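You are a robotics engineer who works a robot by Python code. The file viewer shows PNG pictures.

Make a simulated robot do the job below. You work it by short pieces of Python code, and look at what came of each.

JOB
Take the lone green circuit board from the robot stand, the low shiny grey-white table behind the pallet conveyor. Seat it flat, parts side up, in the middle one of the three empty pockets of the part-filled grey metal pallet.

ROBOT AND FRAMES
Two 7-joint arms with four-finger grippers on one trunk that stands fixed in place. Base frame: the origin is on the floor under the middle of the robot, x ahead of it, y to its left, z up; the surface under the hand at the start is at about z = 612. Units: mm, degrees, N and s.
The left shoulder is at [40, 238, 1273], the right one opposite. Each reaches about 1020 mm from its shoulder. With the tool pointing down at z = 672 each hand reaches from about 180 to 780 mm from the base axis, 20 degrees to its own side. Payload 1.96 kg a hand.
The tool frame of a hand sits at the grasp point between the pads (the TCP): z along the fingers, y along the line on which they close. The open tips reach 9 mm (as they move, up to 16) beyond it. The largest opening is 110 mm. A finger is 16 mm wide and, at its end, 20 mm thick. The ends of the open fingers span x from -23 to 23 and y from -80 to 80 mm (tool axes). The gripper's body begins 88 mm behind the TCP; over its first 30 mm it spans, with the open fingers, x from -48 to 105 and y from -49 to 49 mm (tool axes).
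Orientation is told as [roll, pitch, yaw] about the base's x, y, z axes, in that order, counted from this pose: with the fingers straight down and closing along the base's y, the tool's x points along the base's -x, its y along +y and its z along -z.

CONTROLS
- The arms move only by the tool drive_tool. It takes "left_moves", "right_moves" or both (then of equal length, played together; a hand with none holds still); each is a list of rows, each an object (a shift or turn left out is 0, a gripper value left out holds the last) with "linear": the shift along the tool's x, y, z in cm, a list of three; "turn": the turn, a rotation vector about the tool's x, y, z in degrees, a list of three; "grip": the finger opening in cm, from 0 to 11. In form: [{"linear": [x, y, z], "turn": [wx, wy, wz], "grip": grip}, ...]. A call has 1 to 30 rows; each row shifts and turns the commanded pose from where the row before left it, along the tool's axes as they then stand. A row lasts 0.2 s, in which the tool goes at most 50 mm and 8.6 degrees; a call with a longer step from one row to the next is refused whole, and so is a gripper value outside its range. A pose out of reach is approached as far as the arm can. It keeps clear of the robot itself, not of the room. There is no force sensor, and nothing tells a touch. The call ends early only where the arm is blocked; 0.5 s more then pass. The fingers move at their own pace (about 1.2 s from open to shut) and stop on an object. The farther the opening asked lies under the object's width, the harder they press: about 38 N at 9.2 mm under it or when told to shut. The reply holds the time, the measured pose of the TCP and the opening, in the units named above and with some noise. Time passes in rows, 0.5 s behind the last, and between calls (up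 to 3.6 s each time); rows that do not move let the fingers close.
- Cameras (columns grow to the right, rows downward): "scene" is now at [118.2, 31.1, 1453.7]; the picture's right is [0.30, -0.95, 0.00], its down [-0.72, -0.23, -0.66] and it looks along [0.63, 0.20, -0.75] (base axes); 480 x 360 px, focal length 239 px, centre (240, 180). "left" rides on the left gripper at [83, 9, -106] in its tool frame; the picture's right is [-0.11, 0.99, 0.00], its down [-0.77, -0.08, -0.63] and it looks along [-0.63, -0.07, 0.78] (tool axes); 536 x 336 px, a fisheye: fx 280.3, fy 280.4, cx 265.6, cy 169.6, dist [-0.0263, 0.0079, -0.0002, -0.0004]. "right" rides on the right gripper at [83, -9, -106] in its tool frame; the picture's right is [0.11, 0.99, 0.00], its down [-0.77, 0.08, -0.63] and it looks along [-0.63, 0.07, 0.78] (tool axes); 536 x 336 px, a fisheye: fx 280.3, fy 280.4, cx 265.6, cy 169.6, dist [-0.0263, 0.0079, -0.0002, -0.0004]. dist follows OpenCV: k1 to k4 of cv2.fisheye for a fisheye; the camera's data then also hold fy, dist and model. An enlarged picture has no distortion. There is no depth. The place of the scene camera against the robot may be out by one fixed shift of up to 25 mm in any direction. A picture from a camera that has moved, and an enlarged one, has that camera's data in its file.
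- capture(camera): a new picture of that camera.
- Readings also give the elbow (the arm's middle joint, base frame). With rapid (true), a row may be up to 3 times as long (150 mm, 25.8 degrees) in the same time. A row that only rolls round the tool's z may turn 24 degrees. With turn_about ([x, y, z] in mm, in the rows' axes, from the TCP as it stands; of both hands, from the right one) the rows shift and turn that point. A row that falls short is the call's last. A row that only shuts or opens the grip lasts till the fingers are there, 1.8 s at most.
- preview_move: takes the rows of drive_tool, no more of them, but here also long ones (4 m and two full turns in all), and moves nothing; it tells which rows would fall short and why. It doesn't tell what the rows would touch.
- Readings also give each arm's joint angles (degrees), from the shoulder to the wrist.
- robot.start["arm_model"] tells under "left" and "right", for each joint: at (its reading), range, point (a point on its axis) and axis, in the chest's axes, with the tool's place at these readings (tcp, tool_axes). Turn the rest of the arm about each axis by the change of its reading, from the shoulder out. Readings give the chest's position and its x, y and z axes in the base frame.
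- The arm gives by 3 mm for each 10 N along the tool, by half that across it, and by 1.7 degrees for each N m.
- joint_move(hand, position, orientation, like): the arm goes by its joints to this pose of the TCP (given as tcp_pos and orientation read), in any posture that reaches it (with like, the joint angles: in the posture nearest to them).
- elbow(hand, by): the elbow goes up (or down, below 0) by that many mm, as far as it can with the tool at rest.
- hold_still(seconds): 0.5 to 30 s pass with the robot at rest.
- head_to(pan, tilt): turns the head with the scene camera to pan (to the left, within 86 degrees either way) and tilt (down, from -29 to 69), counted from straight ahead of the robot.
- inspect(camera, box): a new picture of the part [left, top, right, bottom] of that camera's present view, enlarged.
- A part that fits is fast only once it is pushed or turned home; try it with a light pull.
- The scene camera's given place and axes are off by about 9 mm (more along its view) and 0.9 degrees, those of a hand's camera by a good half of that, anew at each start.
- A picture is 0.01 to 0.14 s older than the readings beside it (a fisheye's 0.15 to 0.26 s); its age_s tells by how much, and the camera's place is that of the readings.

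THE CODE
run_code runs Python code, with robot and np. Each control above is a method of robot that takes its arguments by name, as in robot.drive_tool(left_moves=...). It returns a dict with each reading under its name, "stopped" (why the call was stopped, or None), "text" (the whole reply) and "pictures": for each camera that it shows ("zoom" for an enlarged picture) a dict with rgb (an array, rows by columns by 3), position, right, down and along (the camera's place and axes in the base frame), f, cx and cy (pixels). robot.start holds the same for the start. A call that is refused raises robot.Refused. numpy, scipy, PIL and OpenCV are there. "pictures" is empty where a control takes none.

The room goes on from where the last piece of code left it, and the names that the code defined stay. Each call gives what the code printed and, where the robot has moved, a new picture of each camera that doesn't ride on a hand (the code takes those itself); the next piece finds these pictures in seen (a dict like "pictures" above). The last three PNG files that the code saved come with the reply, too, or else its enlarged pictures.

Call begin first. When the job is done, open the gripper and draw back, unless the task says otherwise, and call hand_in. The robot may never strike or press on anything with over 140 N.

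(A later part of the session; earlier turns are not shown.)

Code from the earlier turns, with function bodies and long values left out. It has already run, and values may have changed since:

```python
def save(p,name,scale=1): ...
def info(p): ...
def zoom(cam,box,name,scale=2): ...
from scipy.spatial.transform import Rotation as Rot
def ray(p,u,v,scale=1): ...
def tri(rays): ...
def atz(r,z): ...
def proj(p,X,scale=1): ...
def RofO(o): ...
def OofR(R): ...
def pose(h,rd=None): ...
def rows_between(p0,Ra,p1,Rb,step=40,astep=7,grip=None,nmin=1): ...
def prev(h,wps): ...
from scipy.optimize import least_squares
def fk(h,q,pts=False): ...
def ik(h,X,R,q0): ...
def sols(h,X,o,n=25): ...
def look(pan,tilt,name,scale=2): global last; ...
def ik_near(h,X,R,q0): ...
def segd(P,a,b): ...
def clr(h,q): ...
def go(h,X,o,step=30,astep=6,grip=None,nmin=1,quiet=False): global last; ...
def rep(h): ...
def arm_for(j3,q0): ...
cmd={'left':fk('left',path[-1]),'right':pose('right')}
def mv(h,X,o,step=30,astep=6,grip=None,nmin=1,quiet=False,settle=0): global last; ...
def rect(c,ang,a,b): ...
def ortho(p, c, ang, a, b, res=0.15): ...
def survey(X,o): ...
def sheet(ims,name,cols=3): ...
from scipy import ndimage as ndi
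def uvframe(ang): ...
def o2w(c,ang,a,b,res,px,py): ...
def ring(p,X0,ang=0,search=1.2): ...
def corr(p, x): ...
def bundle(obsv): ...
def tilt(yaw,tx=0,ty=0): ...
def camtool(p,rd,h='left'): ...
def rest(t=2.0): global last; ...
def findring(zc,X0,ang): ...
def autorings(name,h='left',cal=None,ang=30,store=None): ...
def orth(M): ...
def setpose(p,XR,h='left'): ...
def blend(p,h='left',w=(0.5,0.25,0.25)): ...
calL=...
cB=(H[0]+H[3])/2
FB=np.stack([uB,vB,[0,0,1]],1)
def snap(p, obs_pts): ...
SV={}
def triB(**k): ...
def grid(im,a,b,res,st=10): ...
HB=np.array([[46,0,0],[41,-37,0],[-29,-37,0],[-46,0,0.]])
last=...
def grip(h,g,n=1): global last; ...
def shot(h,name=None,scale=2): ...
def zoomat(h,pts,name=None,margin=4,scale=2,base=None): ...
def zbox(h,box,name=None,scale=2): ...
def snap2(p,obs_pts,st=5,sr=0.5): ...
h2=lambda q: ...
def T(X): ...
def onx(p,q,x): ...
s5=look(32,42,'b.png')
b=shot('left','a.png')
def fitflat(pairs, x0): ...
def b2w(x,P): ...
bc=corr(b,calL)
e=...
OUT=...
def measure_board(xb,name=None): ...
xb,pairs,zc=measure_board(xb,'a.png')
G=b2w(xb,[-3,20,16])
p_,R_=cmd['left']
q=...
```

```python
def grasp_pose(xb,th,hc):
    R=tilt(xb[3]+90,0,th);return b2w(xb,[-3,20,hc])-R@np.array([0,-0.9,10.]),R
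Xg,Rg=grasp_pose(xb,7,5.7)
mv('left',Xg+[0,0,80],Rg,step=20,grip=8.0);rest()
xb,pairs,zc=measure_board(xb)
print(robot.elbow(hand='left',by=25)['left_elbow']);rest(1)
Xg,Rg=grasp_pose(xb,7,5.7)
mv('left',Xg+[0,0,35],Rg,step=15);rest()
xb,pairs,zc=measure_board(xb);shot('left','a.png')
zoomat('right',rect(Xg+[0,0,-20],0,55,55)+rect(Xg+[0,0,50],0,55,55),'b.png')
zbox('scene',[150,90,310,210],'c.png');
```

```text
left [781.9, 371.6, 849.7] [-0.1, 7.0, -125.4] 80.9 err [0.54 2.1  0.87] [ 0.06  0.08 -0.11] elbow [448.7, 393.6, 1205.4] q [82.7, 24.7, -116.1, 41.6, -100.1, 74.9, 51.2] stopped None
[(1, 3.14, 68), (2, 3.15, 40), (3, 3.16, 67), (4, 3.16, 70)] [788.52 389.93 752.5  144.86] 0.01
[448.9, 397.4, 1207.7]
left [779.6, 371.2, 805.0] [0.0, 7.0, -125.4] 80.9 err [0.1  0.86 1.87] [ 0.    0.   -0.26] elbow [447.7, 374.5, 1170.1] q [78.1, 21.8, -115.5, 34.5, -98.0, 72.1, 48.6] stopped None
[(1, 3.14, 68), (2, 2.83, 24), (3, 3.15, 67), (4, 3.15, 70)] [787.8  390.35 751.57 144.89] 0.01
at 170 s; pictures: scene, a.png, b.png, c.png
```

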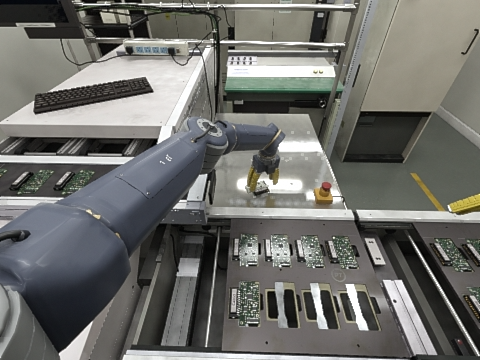

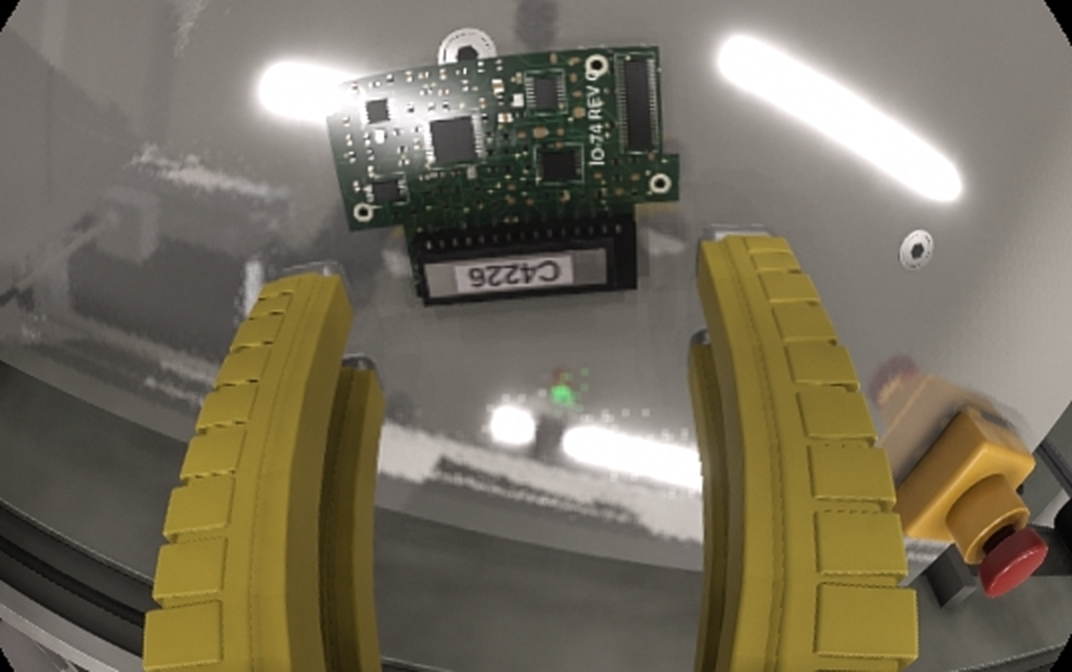

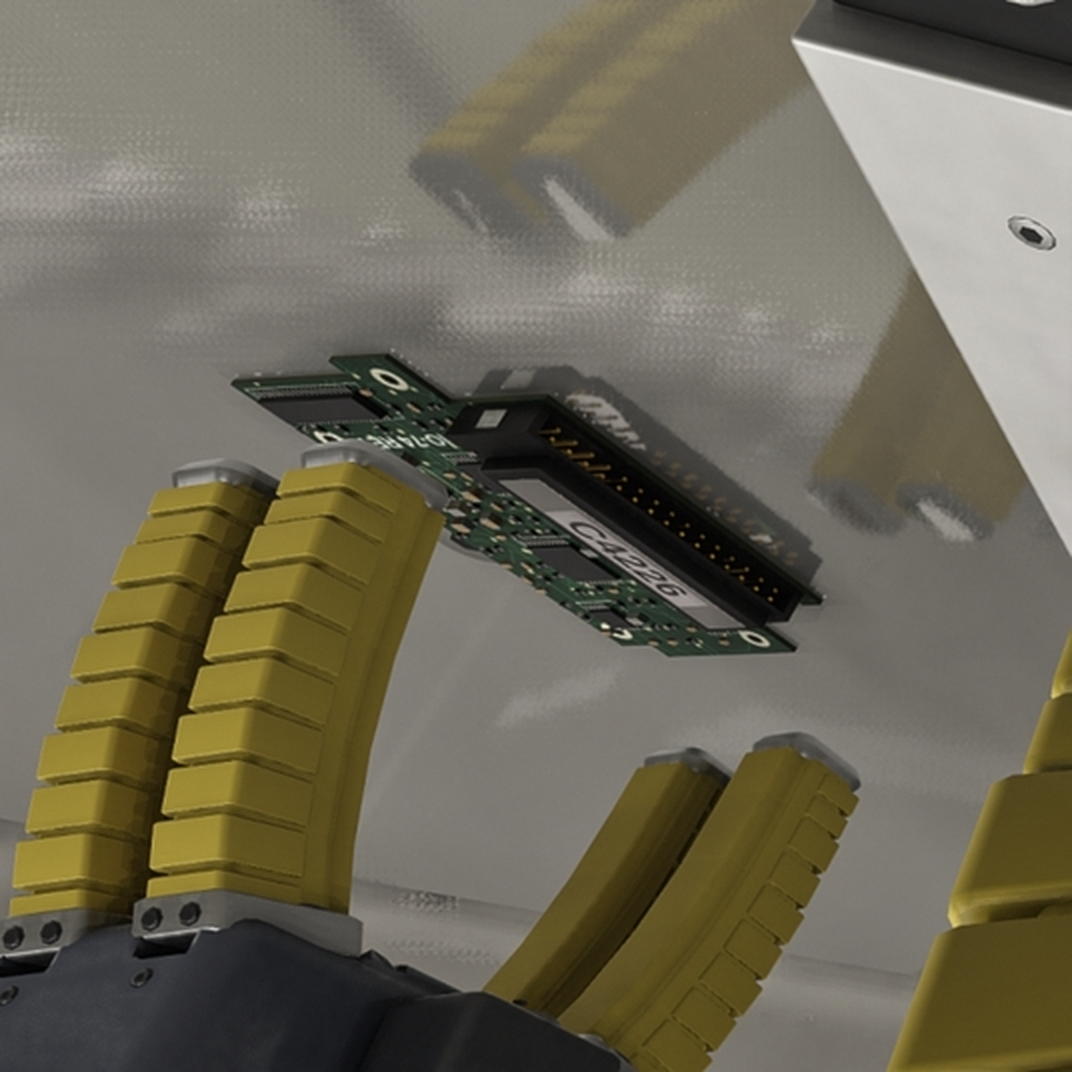

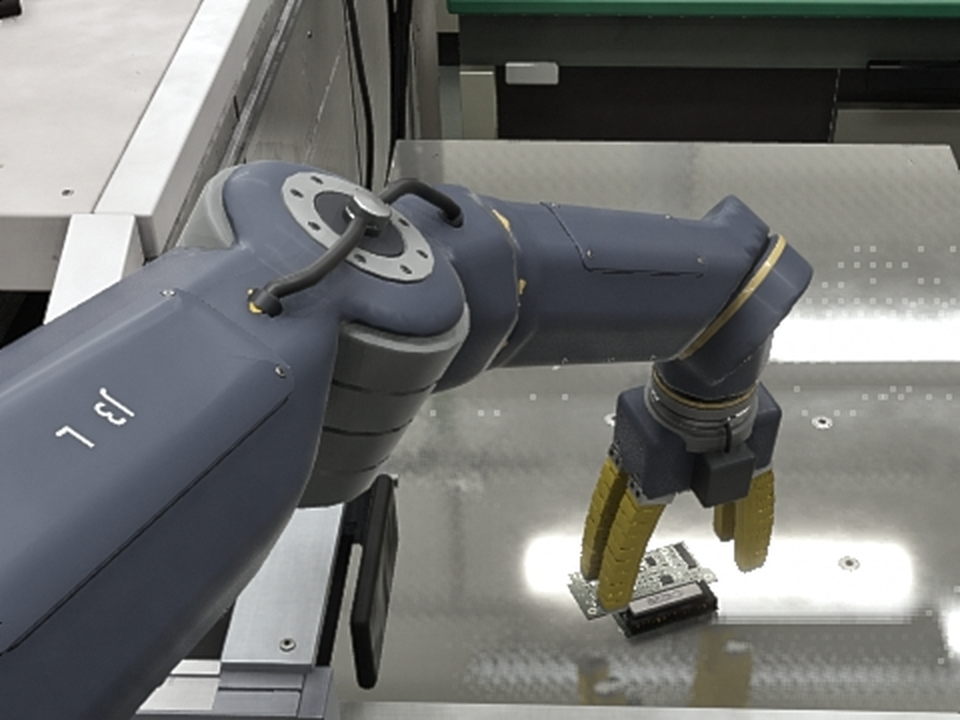

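```python
def servo(zc,Xg,Rg,dz=0,**k):
    Xe,Re=zc['est'];Xc,Rc=cmd['left']
    return mv('left',Xc+(Xg+[0,0,dz]-Xe),Rg@Re.T@Rc,**k)
Xg,Rg=grasp_pose(xb,7,5.7)
servo(zc,Xg,Rg,11,step=8);rest()
xb,pairs,zc=measure_board(xb);Xg,Rg=grasp_pose(xb,7,5.7);print('to go',Xg-zc['est'][0],np.degrees(Rot.from_matrix(Rg@zc['est'][1].T).as_rotvec()))
shot('left','a.png')
zoomat('right',rect(Xg+[0,0,-20],0,50,50)+rect(Xg+[0,0,20],0,50,50),'b.png')
shot('right','c.png');
```

```text
left [778.1, 371.1, 779.9] [-0.1, 7.1, -125.2] 80.9 err [-0.33  0.58  2.97] [ 0.16 -0.05 -0.21] elbow [448.1, 355.2, 1147.5] q [74.7, 19.1, -114.5, 27.6, -96.9, 71.5, 45.3] stopped None
[(1, 3.16, 62), (2, 2.93, 23), (3, 3.19, 65), (4, 3.19, 64)] [787.57 389.92 752.23 144.77] 0.05
to go [  0.19  -0.51 -10.52] [-0.05 -0.06 -0.16]
at 173 s; pictures: scene, a.png, b.png, c.png
```

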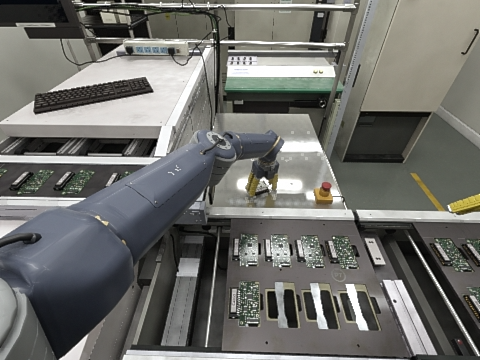

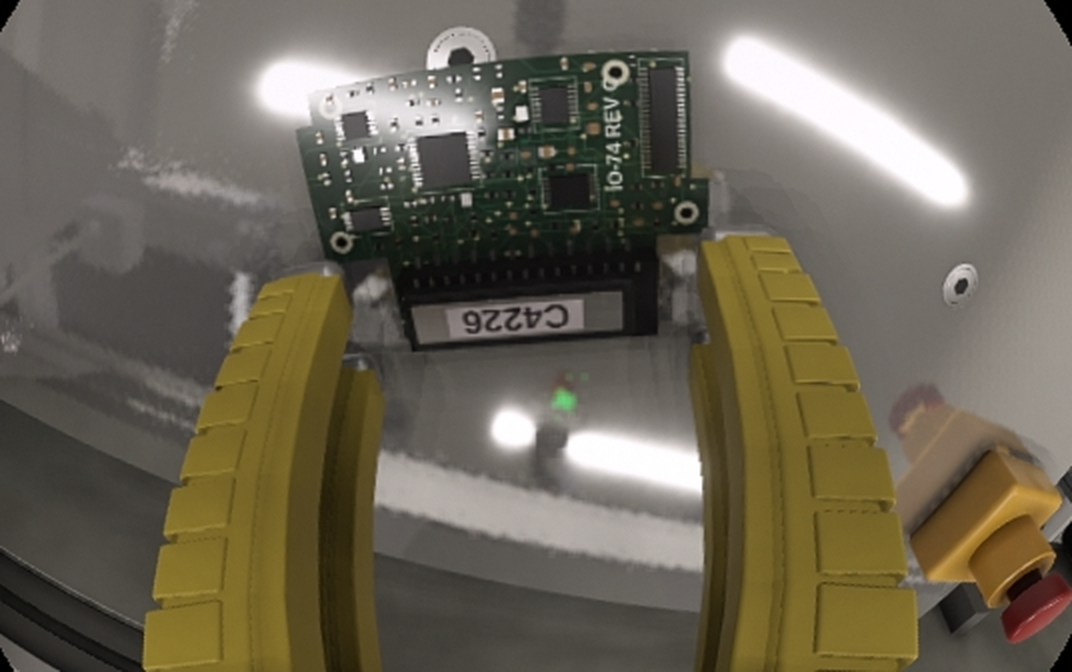

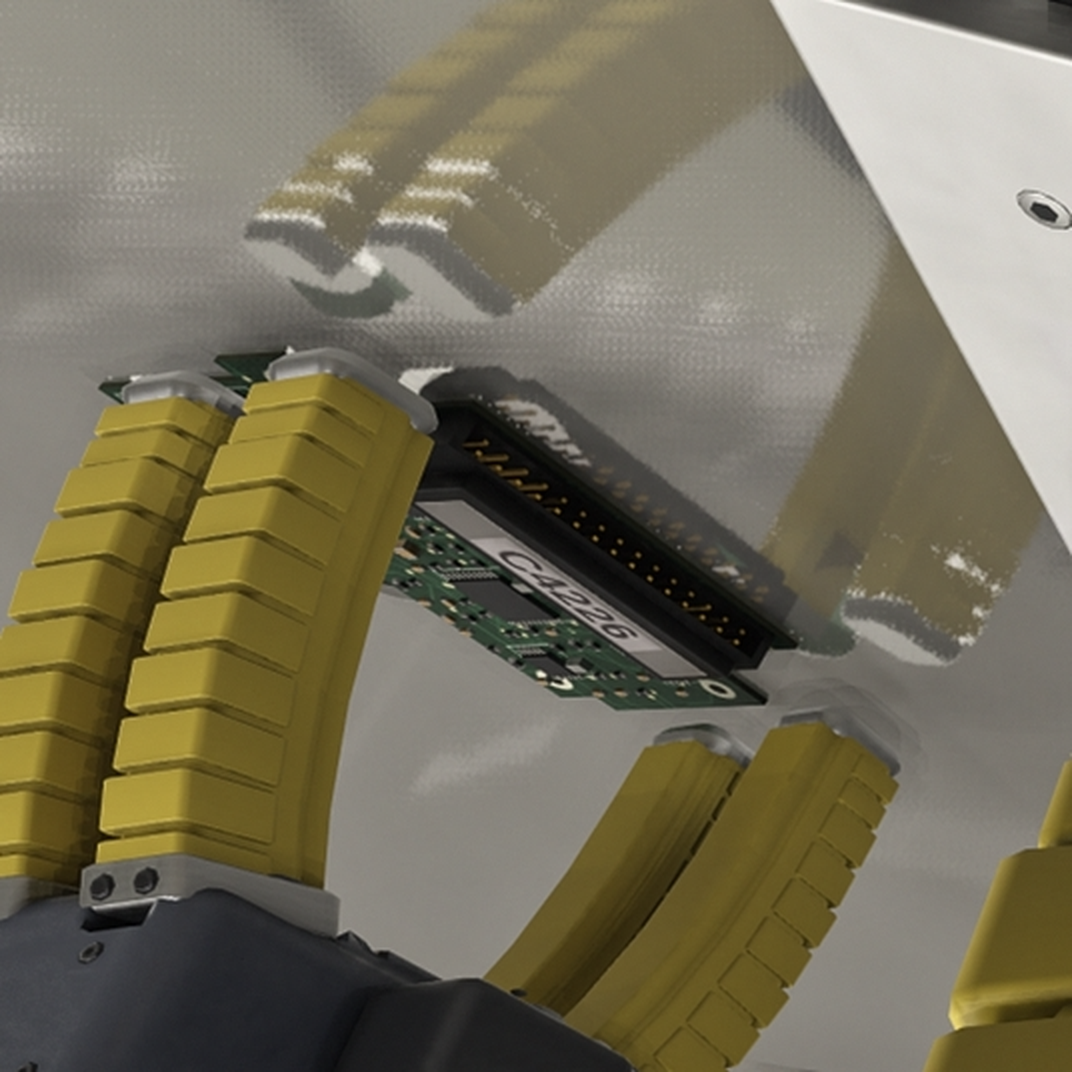

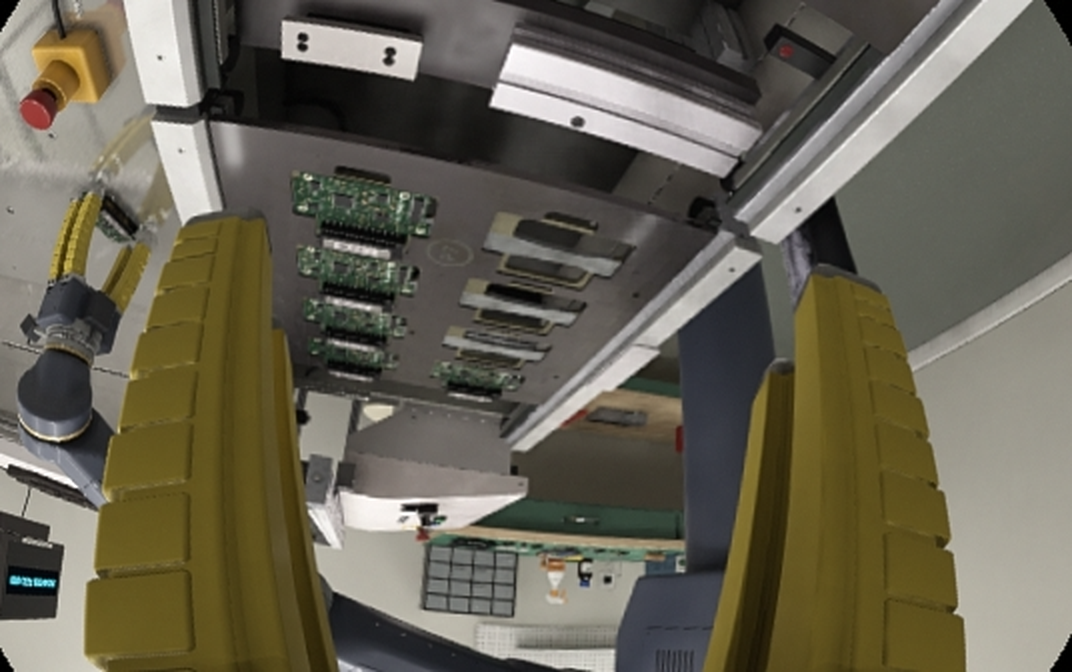

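```python
servo(zc,Xg,Rg,0.5,step=3);rest()
xb,pairs,zc=measure_board(xb);Xg,Rg=grasp_pose(xb,7,5.7);print('to go',Xg-zc['est'][0],'tool',Rg.T@(Xg-zc['est'][0]),np.degrees(Rot.from_matrix(Rg@zc['est'][1].T).as_rotvec()))
zbox('left',[150,90,380,220],'a.png')
zoomat('right',rect(Xg+[0,0,-20],0,50,50)+rect(Xg+[0,0,20],0,50,50),'b.png')
zoomat('scene',rect(Xg+[0,0,-20],0,50,50),'c.png');
```

```text
left [779.6, 369.7, 767.0] [-0.1, 7.1, -125.2] 80.9 err [ 0.99 -0.31  0.09] [ 0.21  0.01 -0.05] elbow [449.2, 340.4, 1133.9] q [73.0, 17.4, -113.8, 23.4, -96.1, 71.3, 42.9] stopped None
[(1, 3.22, 31), (2, 3.17, 31), (3, 3.18, 65), (4, 3.18, 41)] [788.25 389.9  756.81 145.07] 0.0
to go [ 0.45 -0.32  5.73] tool [ 0.69  0.55 -5.69] [-0.04 -0.01  0.23]
at 177 s; pictures: scene, a.png, b.png, c.png
```

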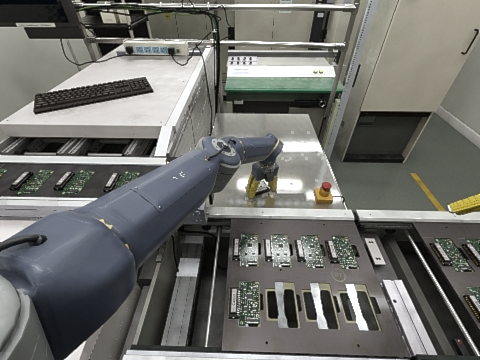

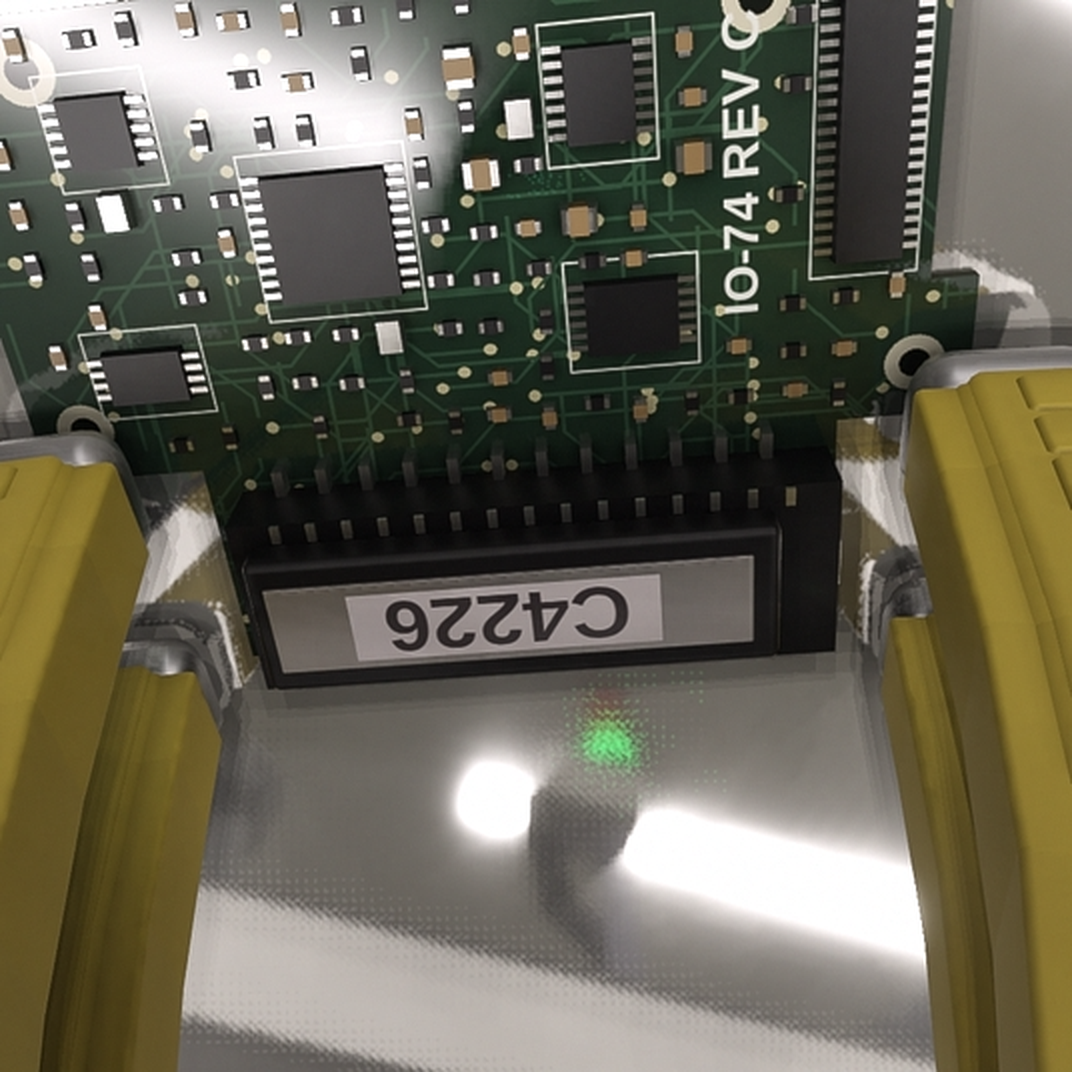

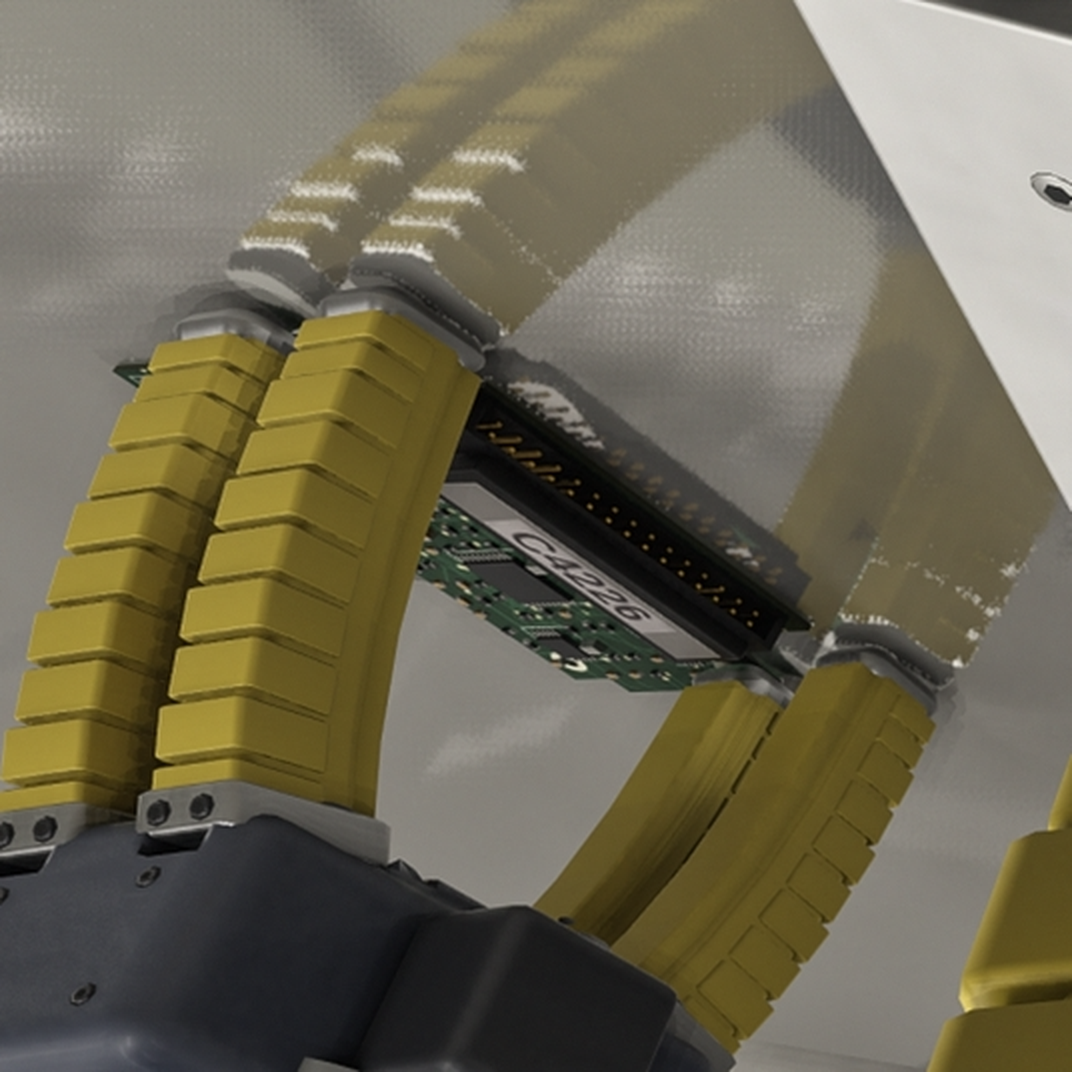

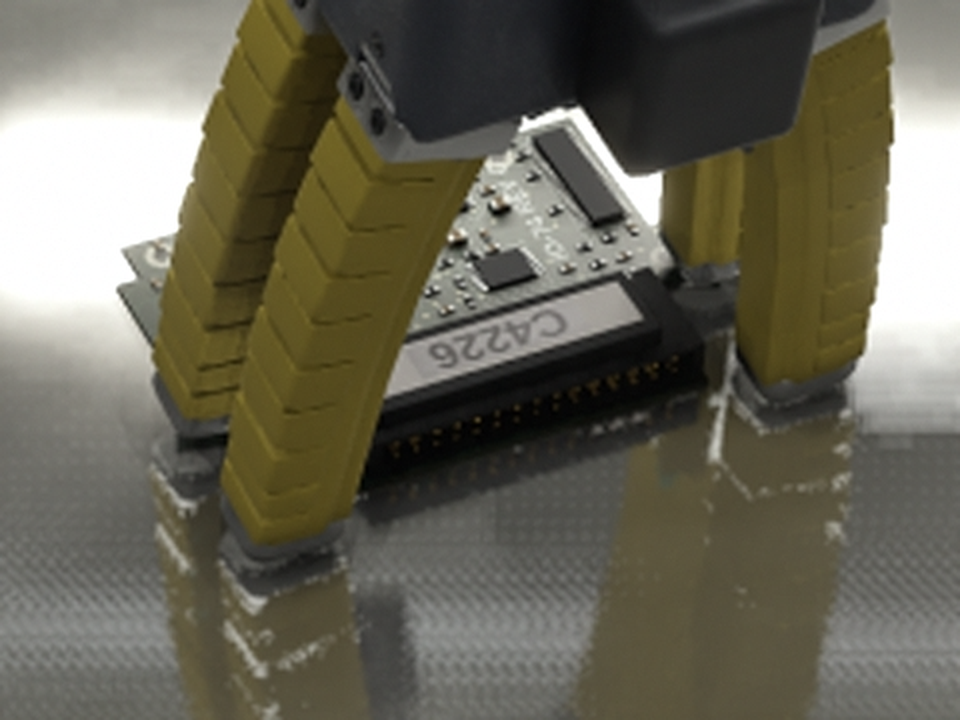

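```python
RECTS=[(-23,-9,-14,-2.2),(5.5,22.4,-27.4,-10.6),(30.5,43.4,-11,-1.1),(29.5,40.4,-36.5,-25.6),(-19.5,-8.6,-36.5,-23.6),(-45.4,-34.5,-40,-10.1)]
def lines_from(RECTS):
    S=[];N=[];ID=[]
    for k,(x0,x1,y0,y1) in enumerate(RECTS):
        for j,x in enumerate((x0,x1)):
            for y in np.arange(y0+0.7,y1-0.6,1.0): S.append([x,y,0]);N.append([1,0,0]);ID.append((k,j))
        for j,y in enumerate((y0,y1)):
            for x in np.arange(x0+0.7,x1-0.6,1.0): S.append([x,y,0]);N.append([0,1,0]);ID.append((k,2+j))
    return np.array(S,float),np.array(N,float),ID
def ridge(p,t,F,S,N,w):
    g=p['rgb'].astype(np.float32)[...,[0,2]].mean(2);ss=np.arange(-w-0.4,w+0.401,0.04);Tn=np.cross(N,[0,0,1.])
    prof=0;ok=True
    for a in (-0.4,-0.2,0,0.2,0.4):
        X=(S[:,None]+ss[None,:,None]*N[:,None]+a*Tn[:,None]).reshape(-1,3)@F.T+t
        uv=proj(p,X);prof=prof+ndi.map_coordinates(g,[uv[:,1],uv[:,0]],order=1,cval=np.nan).reshape(len(S),-1)/5
    prof=ndi.gaussian_filter1d(prof,2,axis=1)
    rs=prof[:,10:-10]-np.maximum(prof[:,:-20],prof[:,20:]);rs=np.nan_to_num(rs,nan=-99)
    k=rs.argmax(1);return ss[10:-10][k],rs.max(1)
def track(ps,t,F,flat=False,w0=1.2,prior=None):
    S,N,ID=lines_from(RECTS);t=np.array(t,float)
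    for w in (w0,0.6,0.35):
        data=[]
        for p in ps:
            d,s=ridge(p,t,F,S,N,w);m=(s>12)&(abs(d)<w-0.03)
            X=(S[m]+d[m,None]*N[m])@F.T+t;data.append((p['position'],X-p['position'],S[m],N[m]))
        def mk(x): return t+x[:3],Rot.from_rotvec(np.radians([0,0,x[3]] if flat else x[3:6])).as_matrix()@F
        def f(x):
            t2,F2=mk(x);r=[]
            for o,D,Sm,Nm in data:
                ob=(o-t2)@F2;Db=D@F2;Pb=ob+Db*(-ob[2]/Db[:,2])[:,None];r.append(((Pb-Sm)*Nm).sum(1))
            return np.concatenate(r)
        s=least_squares(f,np.zeros(4 if flat else 6),loss='cauchy',f_scale=w/5);t,F=mk(s.x)
    return t,F,len(s.fun),float(np.median(abs(s.fun)))
# refine the model on the ring-registered views
S,N,ID=lines_from(RECTS);acc={}
for i in SV:
    d,s=ridge(SV[i],cB,FB,S,N,0.5)
    for dd,sc,k in zip(d,s,ID):
        if sc>20: acc.setdefault(k,[]).append(dd)
RECTS=[tuple(round(RECTS[k][j]+float(np.median(acc[(k,j)])),2) for j in range(4)) for k in range(6)];print(RECTS)
def Fof(a): return Rot.from_euler('z',a,degrees=True).as_matrix()
def eul(F): return Rot.from_matrix(F).as_euler('xyz',degrees=True)
xb=np.array([787.57,389.92,752.23,144.77])
def see_board(t,F,flat=False,name=None,w0=1.2):
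    b=shot('left');z=zoomat('left',np.array([[-47,2,0],[47,2,0],[-47,-42,0],[47,-42,0]])@F.T+t,name,margin=5,base=corr(b,calL));zc=corr(z,calL)
    t,F,n,e=track([zc],t,F,flat,w0);Xe,Re=zc['est']
    print('board',t,eul(F),n,round(e,3),'| connector centre in tool',Re.T@(t+F@[-3,20,5.7]-Xe),'axes in tool',eul(Re.T@F@np.array([[0,1,0],[-1,0,0],[0,0,1]]).T@np.diag([1,-1,-1])))
    return t,F,zc
tb,Fb,zc=see_board(xb[:3],Fof(xb[3]),True)
tb6,Fb6,zc=see_board(xb[:3],Fof(xb[3]),False)
```

```text
[(-22.98, -9.14, -13.98, -2.1), (5.52, 22.34, -27.42, -10.54), (30.48, 43.34, -10.98, -1.12), (29.44, 40.34, -36.4, -25.54), (-19.44, -8.62, -36.4, -23.5), (-45.42, -34.6, -39.9, -10.04)]
board [788.44 389.48 752.6 ] [  0.    0.  144.8] 291 0.029 | connector centre in tool [-0.07 -0.05  8.46] axes in tool [   0.04    7.03 -179.96]
board [788.43 389.49 752.59] [ -0.1    0.25 144.86] 291 0.024 | connector centre in tool [-0.08 -0.06  8.49] axes in tool [  0.28   6.93 179.98]
at 177 s; pictures: 275_zoom.png, 277_zoom.png
```

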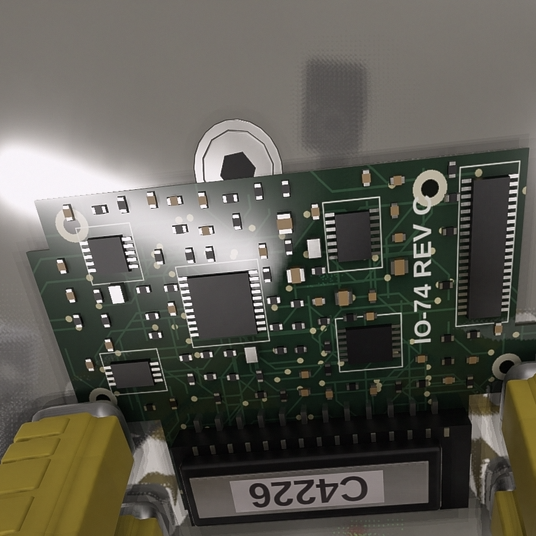

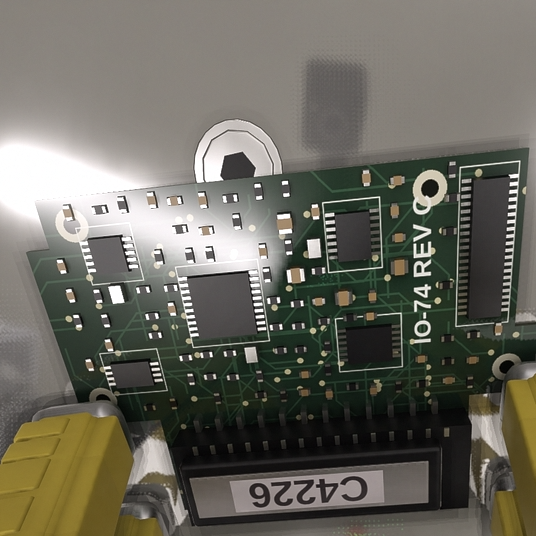

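```python
def nudge(d,rot=(0,0,0),**k):
    Xc,Rc=cmd['left'];return mv('left',Xc+np.array(d,float),Rot.from_rotvec(np.radians(rot)).as_matrix()@Rc,**k)
nudge(Rg@np.array([0,0.7,0])+[0,0,1.0]);rest(1.5)
tb,Fb,zc=see_board(tb,Fb,True)
for g in (7.2,6.3): print(grip('left',g,3))
rest(1.5);print(last['left_opening'])
tb,Fb,zc=see_board(tb,Fb,False)
zbox('left',[150,90,380,220],'a.png')
zoomat('right',rect(Xg+[0,0,-20],0,50,50)+rect(Xg+[0,0,20],0,50,50),'b.png')
zoomat('scene',rect(Xg+[0,0,-20],0,50,50),'c.png');
```

```text
left [779.3, 371.2, 768.1] [-0.1, 7.2, -125.2] 80.9 err [0.11 1.59 0.19] [ 0.29 -0.05 -0.05] elbow [447.3, 344.7, 1134.7] q [73.2, 17.7, -113.9, 23.9, -96.2, 71.2, 43.3] stopped None
board [788.59 389.44 753.08] [  0.     0.   144.82] 291 0.028 | connector centre in tool [-0.16 -0.02  9.41] axes in tool [   0.05    7.02 -179.95]
72.2
64.4
64.4
board [788.73 390.16 752.81] [ -0.1    0.25 144.34] 278 0.027 | connector centre in tool [ 0.38 -0.54 10.03] axes in tool [   0.36    6.92 -179.48]
at 182 s; pictures: scene, a.png, b.png, c.png
```

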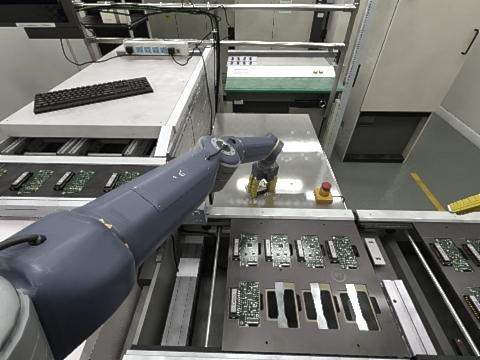

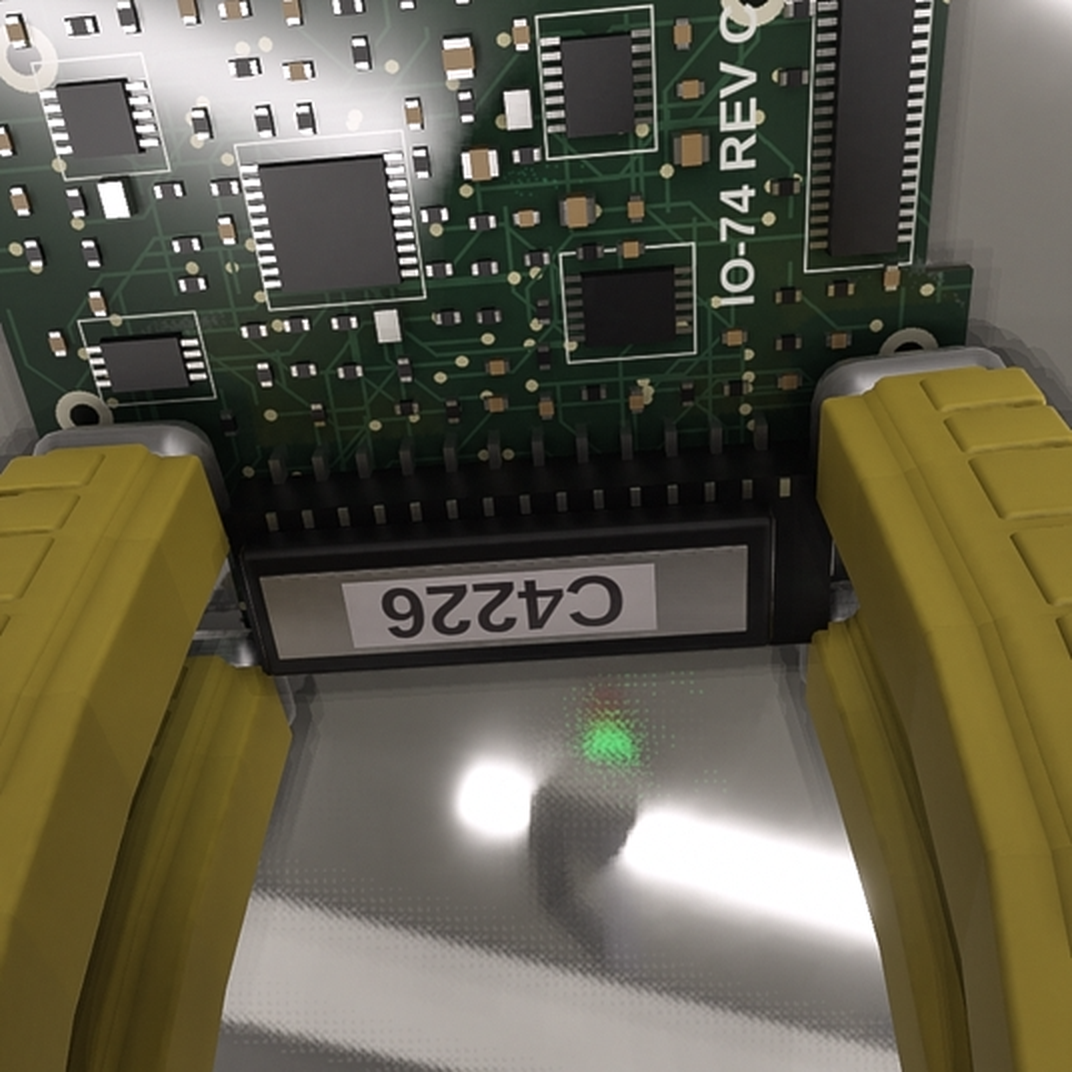

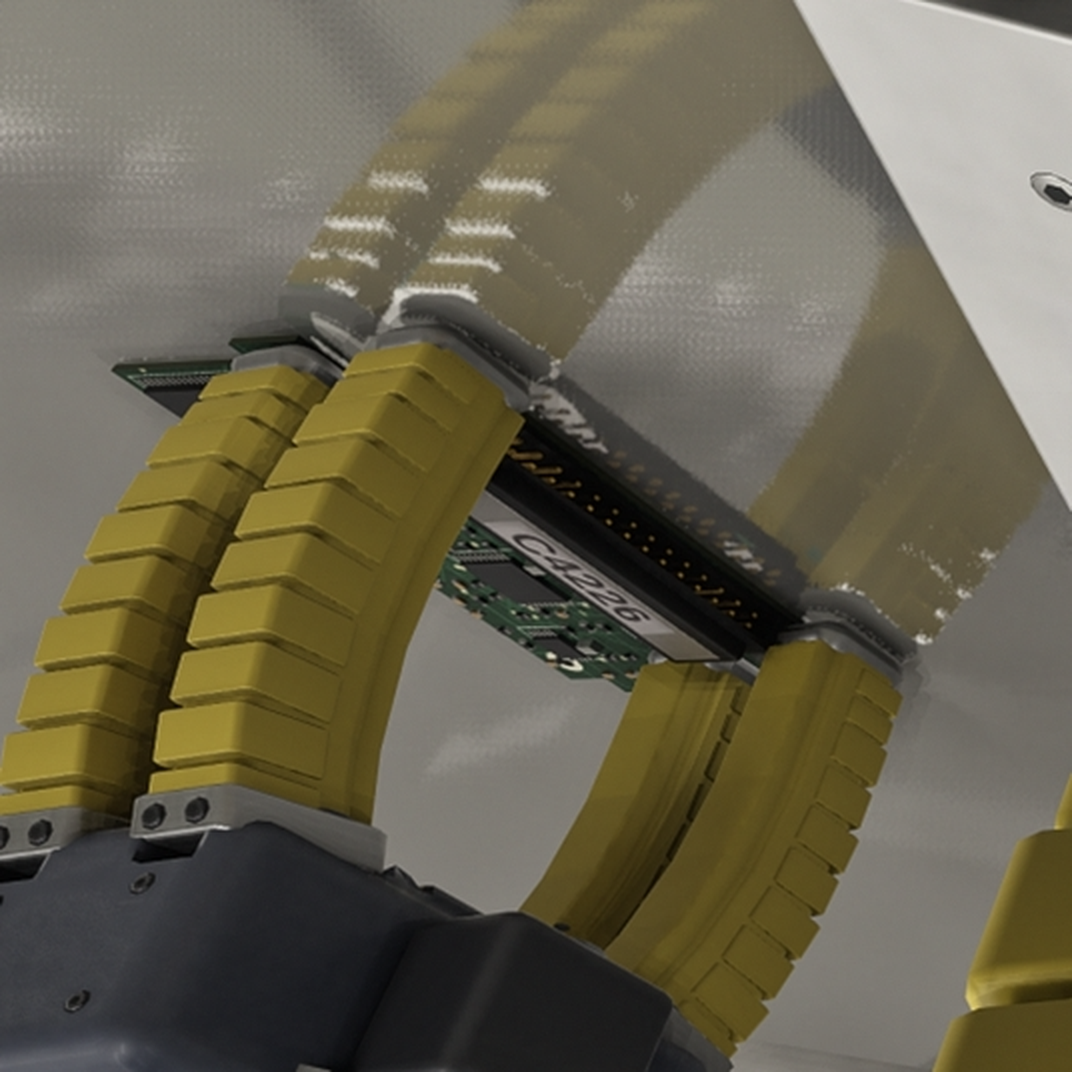

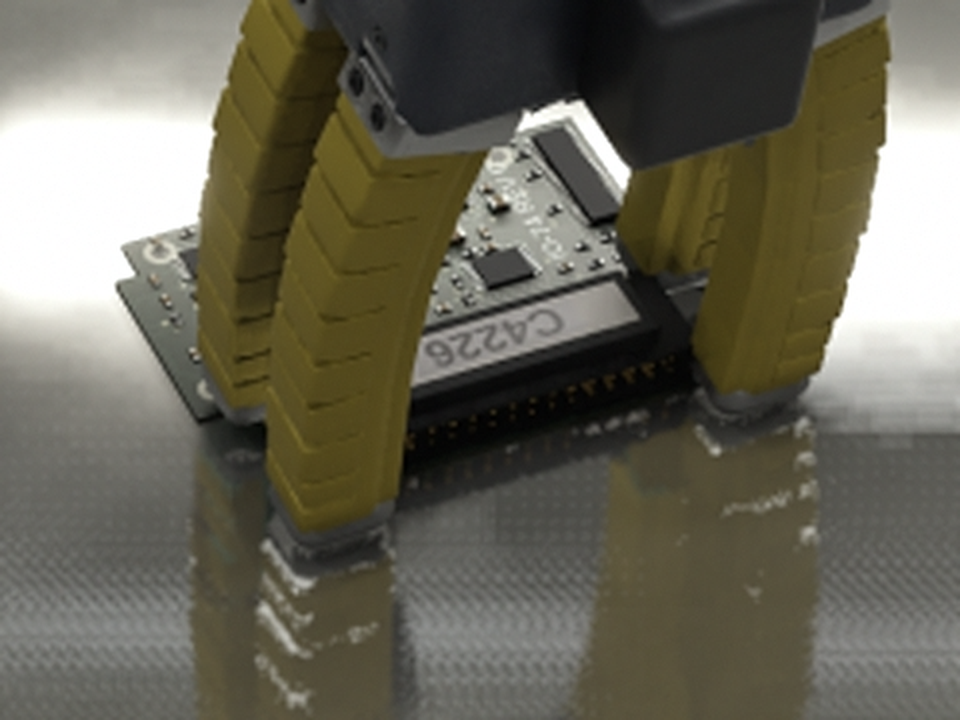

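```python
def carry(zc,t,F):
    # board pose expected now, if it rides with the tool since picture zc
    X0,R0_=zc['cmd'];X1,R1=cmd['left'];D=R1@R0_.T;return X1+D@(t-X0),D@F
nudge([-3,0,8],step=3);rest(1.5)
tb,Fb,zc=see_board(*carry(zc,tb,Fb),False,w0=2.0)
zbox('left',[150,90,380,220],'a.png')
zoomat('right',rect(Xg+[0,0,-20],0,50,50)+rect(Xg+[0,0,20],0,50,50),'b.png');
```

```text
left [776.0, 370.9, 775.2] [-0.1, 7.2, -125.2] 64.2 err [-0.19  1.29 -0.71] [ 0.29 -0.05 -0.05] elbow [448.5, 361.0, 1147.8] q [74.7, 19.7, -114.6, 29.0, -97.2, 70.9, 46.5] stopped None
board [786.17 390.26 753.11] [ -0.06   0.26 143.82] 281 0.022 | connector centre in tool [-0.22 -0.68 16.79] axes in tool [   0.42    6.94 -178.94]
at 185 s; pictures: scene, a.png, b.png
```

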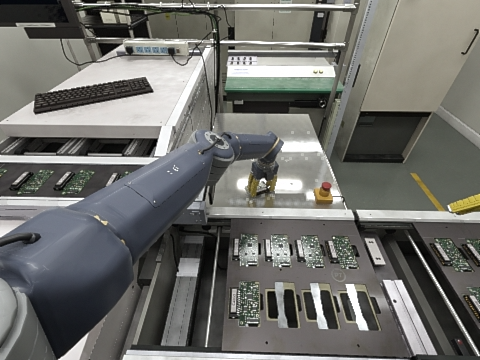

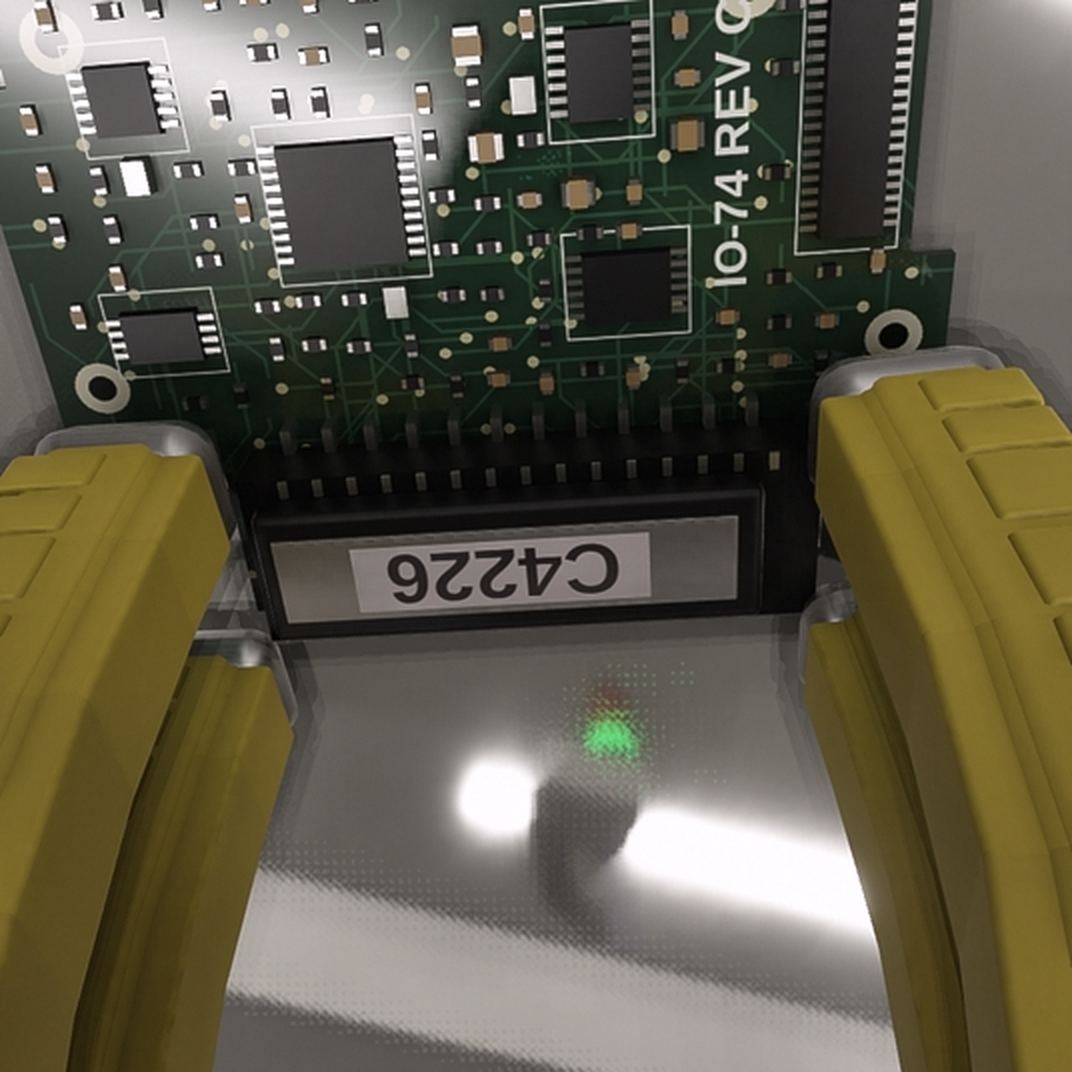

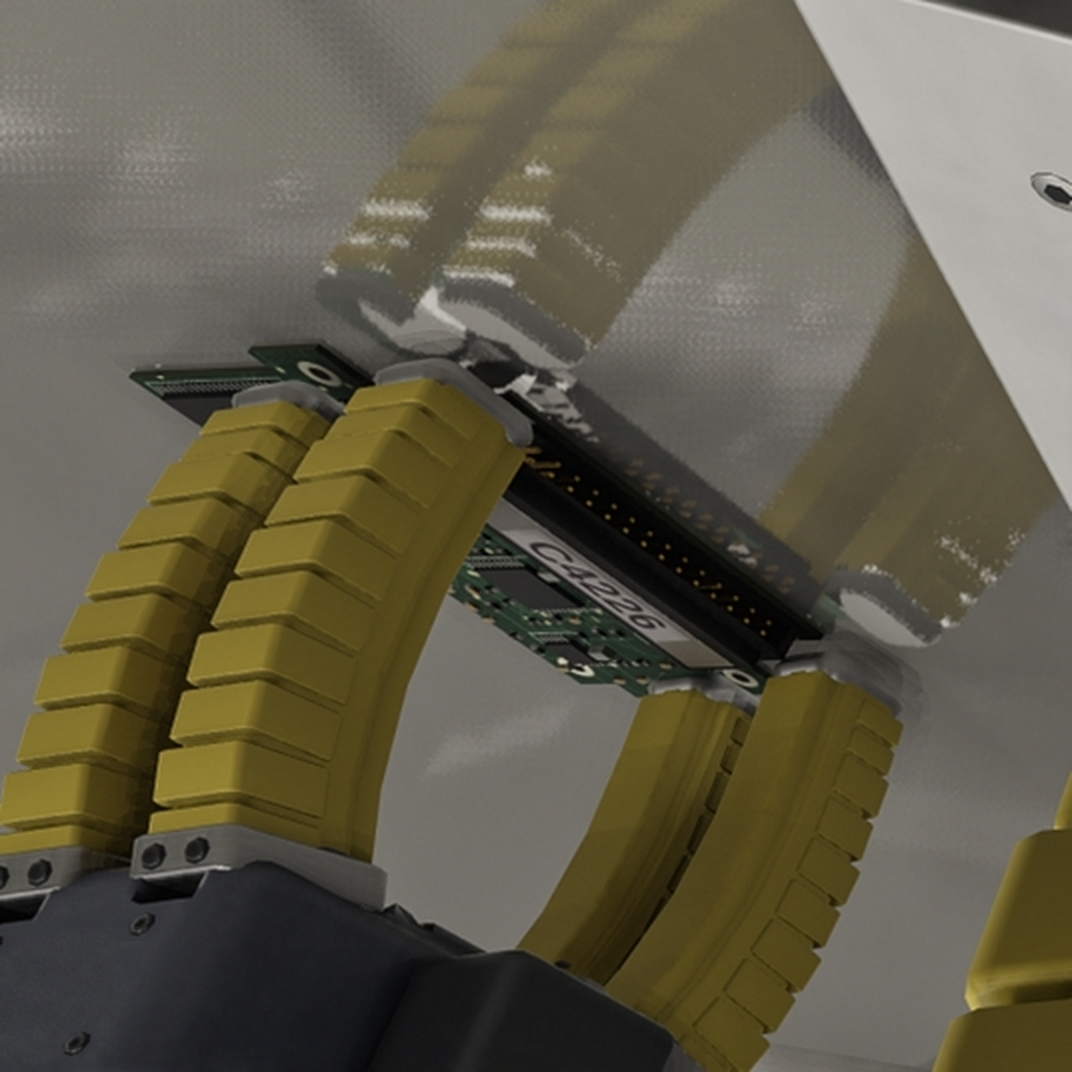

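```python
def xof(t,F): return np.r_[t,eul(F)[2]]
print(grip('left',7.6,2));rest(1.5)
tb,Fb,zc=see_board(tb,Fb,True)
Xg,Rg=grasp_pose(xof(tb,Fb),7,5.4);servo(zc,Xg,Rg,0,step=3);rest(1.5)
tb,Fb,zc=see_board(tb,Fb,True,w0=2)
Xg,Rg=grasp_pose(xof(tb,Fb),7,5.4);d=Xg-zc['est'][0];print(d)
if np.linalg.norm(d)>0.7:
    servo(zc,Xg,Rg,0,step=3);rest(1.5);tb,Fb,zc=see_board(tb,Fb,True,w0=2)
for g in (6.6,5.6): print(grip('left',g,3))
rest(1.5);print(last['left_opening'])
tb,Fb,zc=see_board(tb,Fb,False)
zbox('left',[150,90,380,220],'a.png')
zoomat('right',rect(Xg+[0,0,-20],0,50,50)+rect(Xg+[0,0,20],0,50,50),'b.png');
```

```text
76.2
board [786.16 390.26 753.07] [ -0.06   0.26 143.81] 275 0.028 | connector centre in tool [-0.27 -0.67 16.82] axes in tool [   0.42    6.94 -178.93]
left [776.4, 369.5, 769.0] [-0.2, 7.0, -125.9] 76.2 err [-0.28 -0.43  0.18] [0.2  0.17 0.33] elbow [447.9, 351.5, 1140.2] q [73.7, 18.9, -114.2, 27.2, -96.8, 70.5, 44.7] stopped None
board [786.35 390.38 753.15] [ -0.06   0.26 143.72] 278 0.025 | connector centre in tool [ 1.03 -1.06 10.16] axes in tool [   0.35    6.95 -179.77]
[ 0.49  0.93 -0.32]
left [775.6, 372.5, 768.7] [-0.2, 7.0, -126.4] 76.2 err [-1.58  1.64  0.21] [0.25 0.22 0.06] elbow [449.1, 352.5, 1141.4] q [73.9, 19.1, -114.2, 27.2, -96.8, 70.5, 44.2] stopped None
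board [786.26 390.64 751.85] [ -0.06   0.26 143.83] 298 0.03 | connector centre in tool [-0.33 -0.48 10.97] axes in tool [  0.24   6.91 179.74]
66.2
62.1
62.1
board [786.18 390.95 752.05] [ -0.02   0.35 143.88] 289 0.025 | connector centre in tool [-0.29 -0.78 11.8 ] axes in tool [  0.35   6.99 179.71]
at 196 s; pictures: scene, a.png, b.png
```

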